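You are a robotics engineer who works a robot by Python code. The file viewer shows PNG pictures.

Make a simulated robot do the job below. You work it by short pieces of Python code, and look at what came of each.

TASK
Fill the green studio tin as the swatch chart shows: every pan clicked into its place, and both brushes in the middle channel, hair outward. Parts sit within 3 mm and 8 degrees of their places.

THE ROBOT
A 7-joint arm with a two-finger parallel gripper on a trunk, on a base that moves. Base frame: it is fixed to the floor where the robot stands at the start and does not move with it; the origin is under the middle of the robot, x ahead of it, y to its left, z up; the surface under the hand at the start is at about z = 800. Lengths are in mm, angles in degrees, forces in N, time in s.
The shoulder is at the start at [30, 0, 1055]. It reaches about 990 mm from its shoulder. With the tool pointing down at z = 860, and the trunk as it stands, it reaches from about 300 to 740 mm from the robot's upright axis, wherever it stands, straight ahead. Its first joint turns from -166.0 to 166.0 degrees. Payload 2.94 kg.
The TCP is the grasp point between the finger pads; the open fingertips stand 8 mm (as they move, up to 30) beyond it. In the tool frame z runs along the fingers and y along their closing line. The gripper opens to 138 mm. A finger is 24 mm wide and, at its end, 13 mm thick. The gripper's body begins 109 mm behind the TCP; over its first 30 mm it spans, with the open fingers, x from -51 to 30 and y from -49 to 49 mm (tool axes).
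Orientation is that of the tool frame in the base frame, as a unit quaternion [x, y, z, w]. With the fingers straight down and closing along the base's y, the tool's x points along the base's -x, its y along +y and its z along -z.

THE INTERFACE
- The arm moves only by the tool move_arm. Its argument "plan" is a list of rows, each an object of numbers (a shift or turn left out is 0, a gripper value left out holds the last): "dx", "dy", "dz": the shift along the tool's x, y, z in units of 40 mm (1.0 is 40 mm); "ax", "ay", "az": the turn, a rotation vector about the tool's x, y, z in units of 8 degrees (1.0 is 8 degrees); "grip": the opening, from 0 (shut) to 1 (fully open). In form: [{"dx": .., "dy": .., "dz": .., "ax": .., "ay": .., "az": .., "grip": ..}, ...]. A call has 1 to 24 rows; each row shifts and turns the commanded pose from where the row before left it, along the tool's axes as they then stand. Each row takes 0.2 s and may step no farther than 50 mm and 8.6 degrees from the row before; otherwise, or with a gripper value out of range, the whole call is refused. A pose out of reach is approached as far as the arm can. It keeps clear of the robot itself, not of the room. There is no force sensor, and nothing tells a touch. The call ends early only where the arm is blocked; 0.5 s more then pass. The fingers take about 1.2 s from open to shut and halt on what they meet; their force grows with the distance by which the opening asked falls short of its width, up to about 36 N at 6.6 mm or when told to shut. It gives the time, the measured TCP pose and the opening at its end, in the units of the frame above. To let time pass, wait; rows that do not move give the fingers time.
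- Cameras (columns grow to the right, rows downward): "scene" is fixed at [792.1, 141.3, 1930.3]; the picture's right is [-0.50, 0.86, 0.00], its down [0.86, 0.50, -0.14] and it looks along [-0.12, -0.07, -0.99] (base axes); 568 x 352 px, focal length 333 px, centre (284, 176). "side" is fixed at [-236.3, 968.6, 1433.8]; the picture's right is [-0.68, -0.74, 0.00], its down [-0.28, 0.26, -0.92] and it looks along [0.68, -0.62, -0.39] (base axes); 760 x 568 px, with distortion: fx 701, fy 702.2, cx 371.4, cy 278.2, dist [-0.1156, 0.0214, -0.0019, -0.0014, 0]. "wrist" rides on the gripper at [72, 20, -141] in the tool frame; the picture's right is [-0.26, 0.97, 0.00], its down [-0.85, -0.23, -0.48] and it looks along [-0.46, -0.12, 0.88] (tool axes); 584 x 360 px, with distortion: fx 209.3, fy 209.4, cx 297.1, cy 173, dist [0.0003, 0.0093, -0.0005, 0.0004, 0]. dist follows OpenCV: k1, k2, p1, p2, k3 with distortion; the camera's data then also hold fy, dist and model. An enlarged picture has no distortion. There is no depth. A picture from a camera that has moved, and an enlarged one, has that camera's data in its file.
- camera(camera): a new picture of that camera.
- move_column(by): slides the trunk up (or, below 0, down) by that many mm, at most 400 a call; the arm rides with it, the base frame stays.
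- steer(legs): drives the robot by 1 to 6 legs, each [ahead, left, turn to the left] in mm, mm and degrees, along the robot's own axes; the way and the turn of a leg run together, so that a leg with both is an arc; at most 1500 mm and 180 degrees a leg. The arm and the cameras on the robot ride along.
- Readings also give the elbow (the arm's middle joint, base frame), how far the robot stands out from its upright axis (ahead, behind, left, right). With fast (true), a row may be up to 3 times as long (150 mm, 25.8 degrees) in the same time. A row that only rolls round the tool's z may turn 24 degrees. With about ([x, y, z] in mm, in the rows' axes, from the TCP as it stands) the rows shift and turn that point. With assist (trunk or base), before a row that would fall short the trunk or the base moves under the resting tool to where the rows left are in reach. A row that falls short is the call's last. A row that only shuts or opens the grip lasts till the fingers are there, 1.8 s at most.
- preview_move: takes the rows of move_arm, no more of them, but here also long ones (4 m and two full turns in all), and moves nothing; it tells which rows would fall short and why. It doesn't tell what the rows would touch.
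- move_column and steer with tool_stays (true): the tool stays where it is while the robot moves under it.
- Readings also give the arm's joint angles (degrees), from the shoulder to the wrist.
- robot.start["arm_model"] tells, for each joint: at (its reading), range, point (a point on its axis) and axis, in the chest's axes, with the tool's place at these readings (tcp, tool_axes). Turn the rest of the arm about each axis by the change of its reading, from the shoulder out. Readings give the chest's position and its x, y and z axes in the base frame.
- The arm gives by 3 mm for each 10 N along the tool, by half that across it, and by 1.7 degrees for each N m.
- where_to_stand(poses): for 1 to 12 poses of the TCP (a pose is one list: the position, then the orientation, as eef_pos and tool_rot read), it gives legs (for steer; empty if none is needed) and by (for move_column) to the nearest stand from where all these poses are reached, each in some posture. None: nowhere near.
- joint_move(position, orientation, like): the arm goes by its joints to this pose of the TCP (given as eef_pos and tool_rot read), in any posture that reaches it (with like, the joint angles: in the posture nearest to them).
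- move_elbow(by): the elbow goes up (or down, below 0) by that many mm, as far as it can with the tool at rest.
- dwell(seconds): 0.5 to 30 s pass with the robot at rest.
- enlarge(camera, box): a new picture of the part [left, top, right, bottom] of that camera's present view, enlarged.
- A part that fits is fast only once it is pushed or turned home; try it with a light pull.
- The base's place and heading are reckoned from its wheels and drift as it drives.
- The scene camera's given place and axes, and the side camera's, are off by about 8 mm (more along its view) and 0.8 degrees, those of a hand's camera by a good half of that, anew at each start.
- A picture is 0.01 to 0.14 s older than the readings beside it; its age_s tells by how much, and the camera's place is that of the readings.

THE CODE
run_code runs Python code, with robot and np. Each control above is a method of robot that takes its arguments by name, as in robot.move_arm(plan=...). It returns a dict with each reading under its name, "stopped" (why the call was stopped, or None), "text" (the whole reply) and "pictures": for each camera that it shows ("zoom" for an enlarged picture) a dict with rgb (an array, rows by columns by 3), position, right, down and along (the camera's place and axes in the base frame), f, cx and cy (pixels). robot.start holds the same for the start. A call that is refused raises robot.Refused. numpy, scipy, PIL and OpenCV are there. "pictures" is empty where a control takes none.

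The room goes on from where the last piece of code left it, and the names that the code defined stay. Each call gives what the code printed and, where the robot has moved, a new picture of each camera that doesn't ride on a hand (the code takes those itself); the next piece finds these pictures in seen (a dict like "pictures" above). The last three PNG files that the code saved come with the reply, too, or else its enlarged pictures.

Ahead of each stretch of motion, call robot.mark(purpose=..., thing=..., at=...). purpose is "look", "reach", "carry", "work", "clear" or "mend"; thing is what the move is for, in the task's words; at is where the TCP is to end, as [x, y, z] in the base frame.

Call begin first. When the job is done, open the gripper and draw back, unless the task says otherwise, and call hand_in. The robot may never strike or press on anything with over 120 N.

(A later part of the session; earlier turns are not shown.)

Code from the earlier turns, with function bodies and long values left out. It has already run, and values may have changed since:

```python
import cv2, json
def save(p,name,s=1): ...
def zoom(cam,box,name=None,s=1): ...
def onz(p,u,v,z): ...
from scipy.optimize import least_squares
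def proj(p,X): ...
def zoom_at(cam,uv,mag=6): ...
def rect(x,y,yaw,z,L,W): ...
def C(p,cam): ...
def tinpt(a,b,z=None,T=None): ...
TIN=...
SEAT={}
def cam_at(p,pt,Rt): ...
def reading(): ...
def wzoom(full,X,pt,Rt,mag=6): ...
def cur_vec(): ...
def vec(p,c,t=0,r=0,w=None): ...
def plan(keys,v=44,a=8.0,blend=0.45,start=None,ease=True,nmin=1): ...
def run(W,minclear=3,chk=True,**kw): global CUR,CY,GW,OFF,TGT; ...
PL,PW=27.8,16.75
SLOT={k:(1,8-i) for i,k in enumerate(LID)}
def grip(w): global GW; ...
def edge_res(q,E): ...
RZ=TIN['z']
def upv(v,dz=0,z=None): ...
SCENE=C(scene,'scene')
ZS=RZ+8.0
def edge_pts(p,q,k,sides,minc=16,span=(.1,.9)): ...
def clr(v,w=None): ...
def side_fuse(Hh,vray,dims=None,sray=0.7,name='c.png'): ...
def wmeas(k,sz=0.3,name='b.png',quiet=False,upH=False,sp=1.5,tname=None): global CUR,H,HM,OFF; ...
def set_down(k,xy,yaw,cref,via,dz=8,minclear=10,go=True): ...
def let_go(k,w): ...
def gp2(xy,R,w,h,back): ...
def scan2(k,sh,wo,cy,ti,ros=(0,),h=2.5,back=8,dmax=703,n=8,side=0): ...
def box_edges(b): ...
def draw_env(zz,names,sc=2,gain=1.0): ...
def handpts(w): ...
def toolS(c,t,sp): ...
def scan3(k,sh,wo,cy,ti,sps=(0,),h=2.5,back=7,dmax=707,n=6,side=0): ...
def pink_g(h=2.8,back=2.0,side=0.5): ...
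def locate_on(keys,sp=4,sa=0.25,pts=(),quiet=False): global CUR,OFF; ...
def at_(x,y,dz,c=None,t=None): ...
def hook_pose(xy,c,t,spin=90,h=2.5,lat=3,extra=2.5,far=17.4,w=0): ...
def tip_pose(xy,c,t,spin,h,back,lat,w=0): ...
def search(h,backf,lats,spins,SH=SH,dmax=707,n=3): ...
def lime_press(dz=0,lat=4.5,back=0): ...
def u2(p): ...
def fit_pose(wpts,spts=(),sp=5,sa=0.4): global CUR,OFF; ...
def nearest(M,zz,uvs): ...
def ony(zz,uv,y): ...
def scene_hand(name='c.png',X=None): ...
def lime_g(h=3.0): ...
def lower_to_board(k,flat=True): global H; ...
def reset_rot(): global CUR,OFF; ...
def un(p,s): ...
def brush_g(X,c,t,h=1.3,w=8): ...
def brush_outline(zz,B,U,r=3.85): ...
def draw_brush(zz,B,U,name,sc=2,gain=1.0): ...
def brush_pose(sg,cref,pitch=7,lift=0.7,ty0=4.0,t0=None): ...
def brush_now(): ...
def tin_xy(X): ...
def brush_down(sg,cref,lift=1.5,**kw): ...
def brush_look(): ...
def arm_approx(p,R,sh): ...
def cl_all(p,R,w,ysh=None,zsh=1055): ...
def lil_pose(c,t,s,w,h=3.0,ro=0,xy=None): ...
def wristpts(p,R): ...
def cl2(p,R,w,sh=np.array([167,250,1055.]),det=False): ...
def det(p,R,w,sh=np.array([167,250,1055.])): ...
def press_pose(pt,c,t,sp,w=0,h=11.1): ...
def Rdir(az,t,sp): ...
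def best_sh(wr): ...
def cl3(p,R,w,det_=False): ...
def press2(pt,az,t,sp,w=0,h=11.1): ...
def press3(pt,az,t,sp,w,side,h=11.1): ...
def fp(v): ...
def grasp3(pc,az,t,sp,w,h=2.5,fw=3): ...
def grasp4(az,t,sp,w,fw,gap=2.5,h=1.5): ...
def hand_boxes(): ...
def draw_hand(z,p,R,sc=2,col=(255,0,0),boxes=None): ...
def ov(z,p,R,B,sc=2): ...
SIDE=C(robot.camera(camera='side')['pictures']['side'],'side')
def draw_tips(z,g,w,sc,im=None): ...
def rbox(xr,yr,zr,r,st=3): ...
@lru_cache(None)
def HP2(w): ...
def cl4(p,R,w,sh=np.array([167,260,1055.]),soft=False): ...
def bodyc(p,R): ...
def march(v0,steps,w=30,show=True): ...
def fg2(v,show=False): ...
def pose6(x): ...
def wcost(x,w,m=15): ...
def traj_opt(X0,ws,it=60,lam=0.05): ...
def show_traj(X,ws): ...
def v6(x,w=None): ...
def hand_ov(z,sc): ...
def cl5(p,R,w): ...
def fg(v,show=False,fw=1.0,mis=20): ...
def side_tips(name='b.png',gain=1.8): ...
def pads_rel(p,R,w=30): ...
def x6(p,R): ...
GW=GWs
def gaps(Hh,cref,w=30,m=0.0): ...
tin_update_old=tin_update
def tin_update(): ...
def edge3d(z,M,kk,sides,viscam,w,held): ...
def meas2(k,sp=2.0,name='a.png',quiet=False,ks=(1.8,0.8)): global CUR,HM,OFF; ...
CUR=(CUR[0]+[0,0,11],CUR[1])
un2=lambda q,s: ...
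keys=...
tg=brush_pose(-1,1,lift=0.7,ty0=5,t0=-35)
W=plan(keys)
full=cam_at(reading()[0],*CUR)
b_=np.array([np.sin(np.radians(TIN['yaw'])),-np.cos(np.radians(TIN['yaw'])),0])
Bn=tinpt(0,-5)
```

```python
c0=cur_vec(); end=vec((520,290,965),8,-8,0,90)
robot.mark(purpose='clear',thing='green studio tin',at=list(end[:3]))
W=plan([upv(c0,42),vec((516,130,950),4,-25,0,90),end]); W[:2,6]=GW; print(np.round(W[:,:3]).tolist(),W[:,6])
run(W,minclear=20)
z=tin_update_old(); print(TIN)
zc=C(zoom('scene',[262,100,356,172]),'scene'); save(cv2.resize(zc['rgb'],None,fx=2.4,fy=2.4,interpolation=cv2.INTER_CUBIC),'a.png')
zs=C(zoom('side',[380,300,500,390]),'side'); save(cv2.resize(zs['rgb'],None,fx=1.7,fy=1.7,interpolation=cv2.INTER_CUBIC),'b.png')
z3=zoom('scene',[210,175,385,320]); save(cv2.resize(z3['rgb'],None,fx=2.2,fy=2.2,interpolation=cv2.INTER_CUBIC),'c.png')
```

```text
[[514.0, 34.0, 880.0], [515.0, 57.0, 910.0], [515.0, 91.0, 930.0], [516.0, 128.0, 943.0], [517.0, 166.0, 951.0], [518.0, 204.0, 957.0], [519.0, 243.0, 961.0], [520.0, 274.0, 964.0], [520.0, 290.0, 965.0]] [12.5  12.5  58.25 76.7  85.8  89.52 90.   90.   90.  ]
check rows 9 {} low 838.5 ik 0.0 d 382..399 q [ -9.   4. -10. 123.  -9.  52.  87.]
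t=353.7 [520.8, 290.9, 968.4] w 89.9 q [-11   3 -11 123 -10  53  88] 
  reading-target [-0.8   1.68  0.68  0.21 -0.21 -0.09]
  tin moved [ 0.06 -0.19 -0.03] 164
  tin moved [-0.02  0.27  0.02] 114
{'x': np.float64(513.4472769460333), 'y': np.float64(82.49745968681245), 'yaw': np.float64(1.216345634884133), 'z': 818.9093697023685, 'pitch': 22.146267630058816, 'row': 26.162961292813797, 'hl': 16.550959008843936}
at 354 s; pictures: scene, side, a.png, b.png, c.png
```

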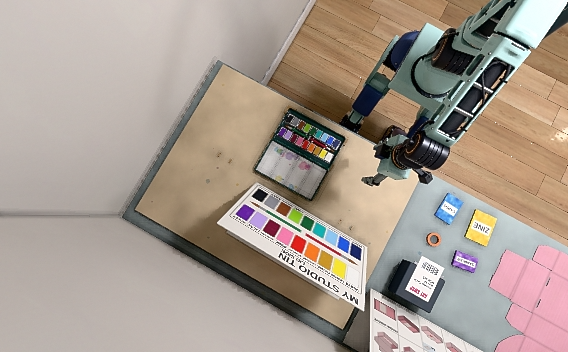

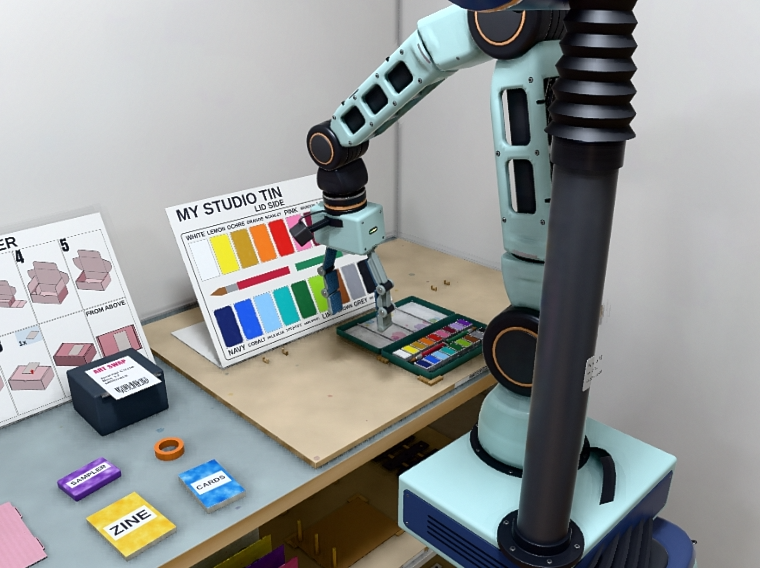

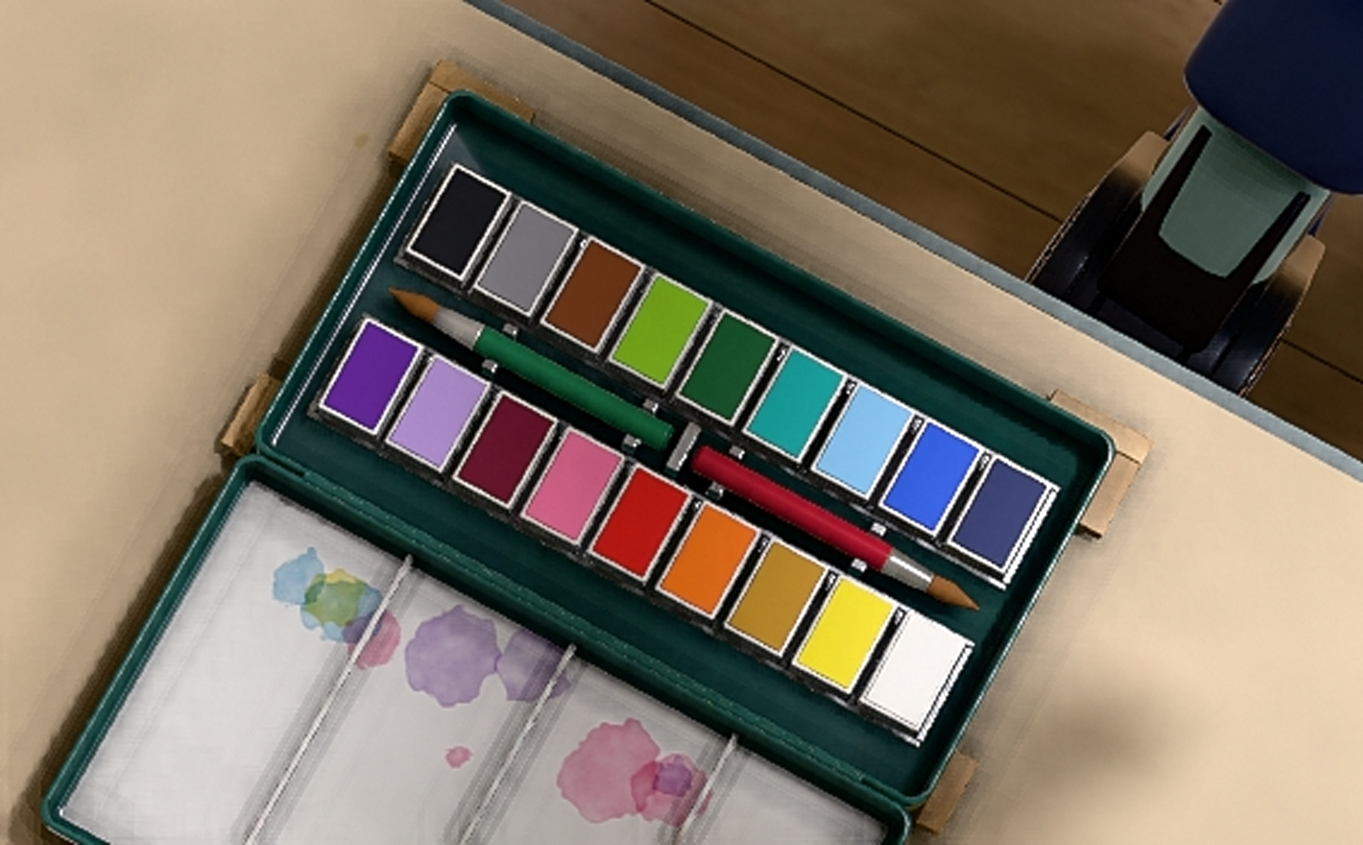

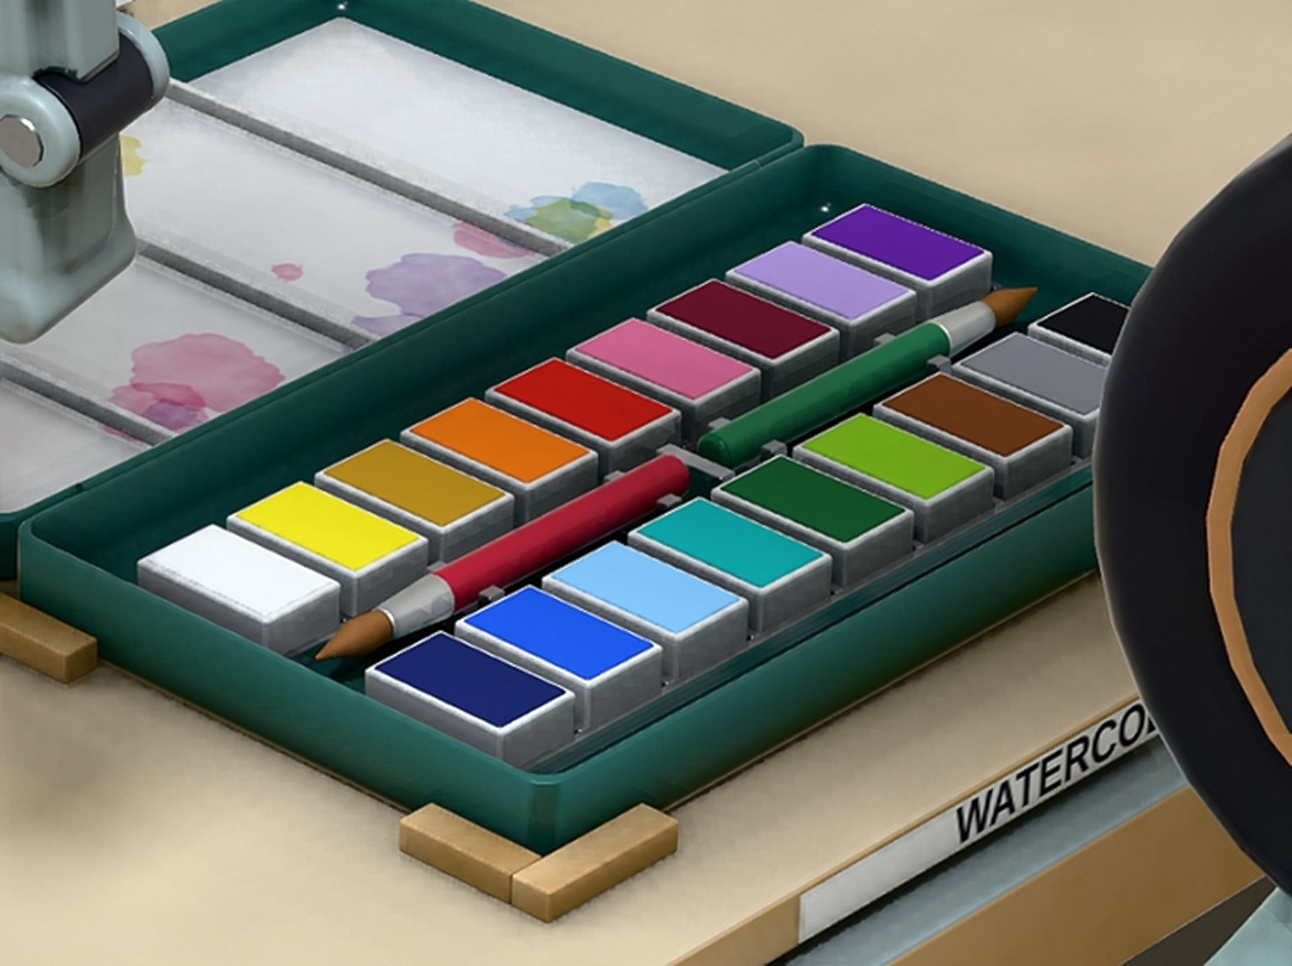

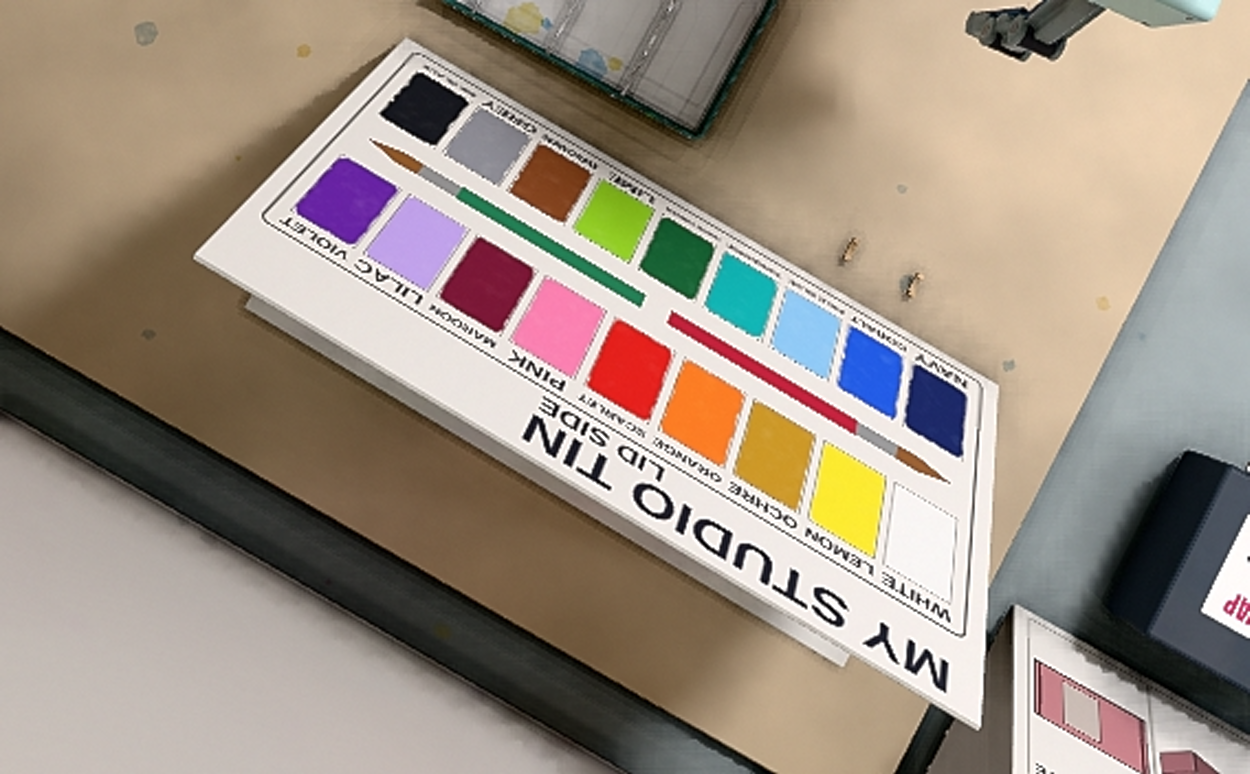

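```python
for k_,(pose,z_) in sorted(SEAT.items(),key=lambda kv:SLOT[kv[0]]):
    out=[]
    for cam in ('scene','side'):
        z=C(zoom_at(cam,proj(SCENE if cam=='scene' else SIDE,np.r_[pose[:2],ZS])[0],6 if cam=='scene' else 8),cam); dims=(30.1,19.0) if k_=='white' else (PL,PW); POL=-1 if k_=='white' else 1
        M=lambda x:rect(pose[0]+x[0],pose[1]+x[1],pose[2]+x[2],ZS,*dims); sc=z['f']/((M([0,0,0])[0]-z['position'])@z['along']); x=np.zeros(3)
        for kk in (1.1,0.7):
            E=edge_pts(z,proj(z,M(x)),kk*sc,range(4))
            if len(E)>20: x=least_squares(lambda x:np.r_[edge_res(proj(z,M(x)),E)/sc/0.2,x/5],x,loss='cauchy').x
        out.append((np.round(x,1).tolist(),len(E))); POL=1
    print('%-8s'%k_,SLOT[k_],out)
zb=RZ+4.4
for n_,b,t in (('red',(699,456),(980,607)),('green',(669,437),(388,290))):
    print(n_,'handle end',tin_xy(onz(zc,*un2(b,2.4),zb))[:2],'hair tip',tin_xy(onz(zc,*un2(t,2.4),zb))[:2])
s0=robot.start['pictures']['scene']['rgb']; s1=robot.camera(camera='scene')['pictures']['scene']['rgb']
save(cv2.resize(np.vstack([s0,s1]),None,fx=1.7,fy=1.7,interpolation=cv2.INTER_CUBIC),'a.png')
```

```text
black    (-1, 0) [([-0.2, -0.9, -0.2], 84), ([-0.2, -0.7, -0.2], 41)]
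grey     (-1, 1) [([-0.1, -1.0, 0.1], 84), ([-0.2, -0.7, 0.2], 63)]
brown    (-1, 2) [([0.0, -0.9, -0.3], 84), ([-0.1, -0.7, -0.5], 84)]
lime     (-1, 3) [([0.1, -0.9, -0.0], 84), ([-0.3, -0.6, 0.0], 84)]
dgreen   (-1, 4) [([0.1, -0.9, 0.1], 84), ([-0.0, -0.7, 0.0], 84)]
turq     (-1, 5) [([0.1, -0.9, -0.6], 84), ([-0.0, -0.7, -0.6], 84)]
pblue    (-1, 6) [([0.2, -0.8, -0.0], 84), ([-0.1, -0.5, -0.0], 84)]
cobalt   (-1, 7) [([0.2, -0.9, -0.6], 84), ([0.1, -0.7, -0.7], 84)]
navy     (-1, 8) [([0.3, -0.8, 0.1], 84), ([0.0, -0.6, 0.1], 84)]
violet   (1, 0) [([-0.0, -1.0, 1.1], 84), ([-0.4, -0.6, 0.9], 84)]
lilac    (1, 1) [([0.1, -1.0, 0.0], 84), ([-0.5, -0.5, -0.2], 81)]
maroon   (1, 2) [([0.1, -1.0, -0.1], 84), ([-0.1, -0.7, -0.1], 84)]
pink     (1, 3) [([0.1, -0.9, 0.5], 84), ([-0.4, -0.5, 0.4], 84)]
scarlet  (1, 4) [([0.2, -1.1, -0.1], 84), ([-0.4, -0.6, -0.1], 84)]
orange   (1, 5) [([0.2, -0.9, -0.2], 84), ([-0.1, -0.7, -0.1], 84)]
ochre    (1, 6) [([0.2, -0.9, 0.0], 84), ([-0.1, -0.7, 0.1], 84)]
lemon    (1, 7) [([0.2, -1.0, 0.1], 84), ([-0.1, -0.7, 0.1], 84)]
white    (1, 8) [([0.1, -1.1, 0.1], 84), ([-0.7, -0.2, 0.3], 84)]
red handle end [0.14 4.3 ] hair tip [ 0.02 95.89]
green handle end [-0.59 -5.94] hair tip [  0.57 -97.99]
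at 354 s; pictures: a.png
```

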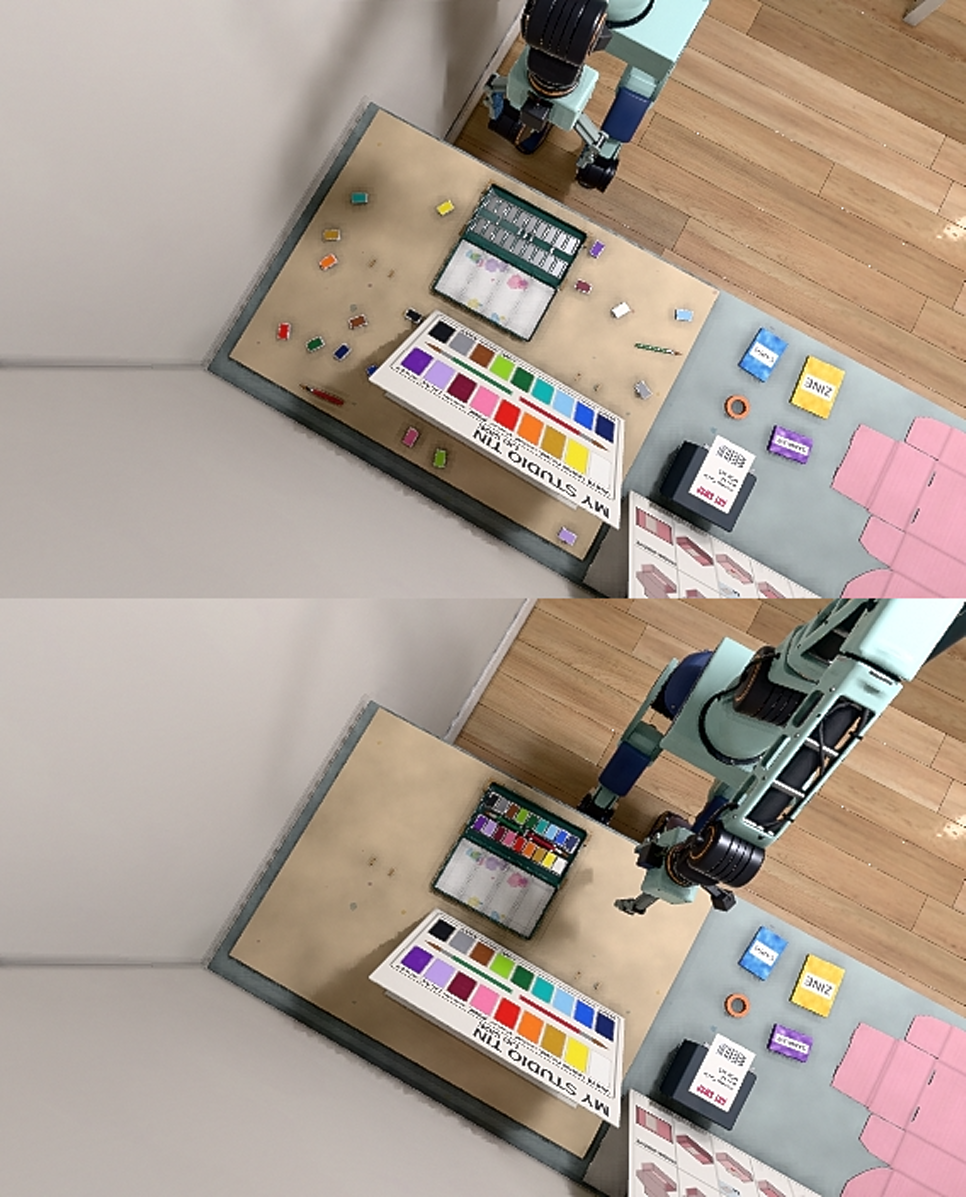

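Request:
hand_in()

```text
Handed in.
```

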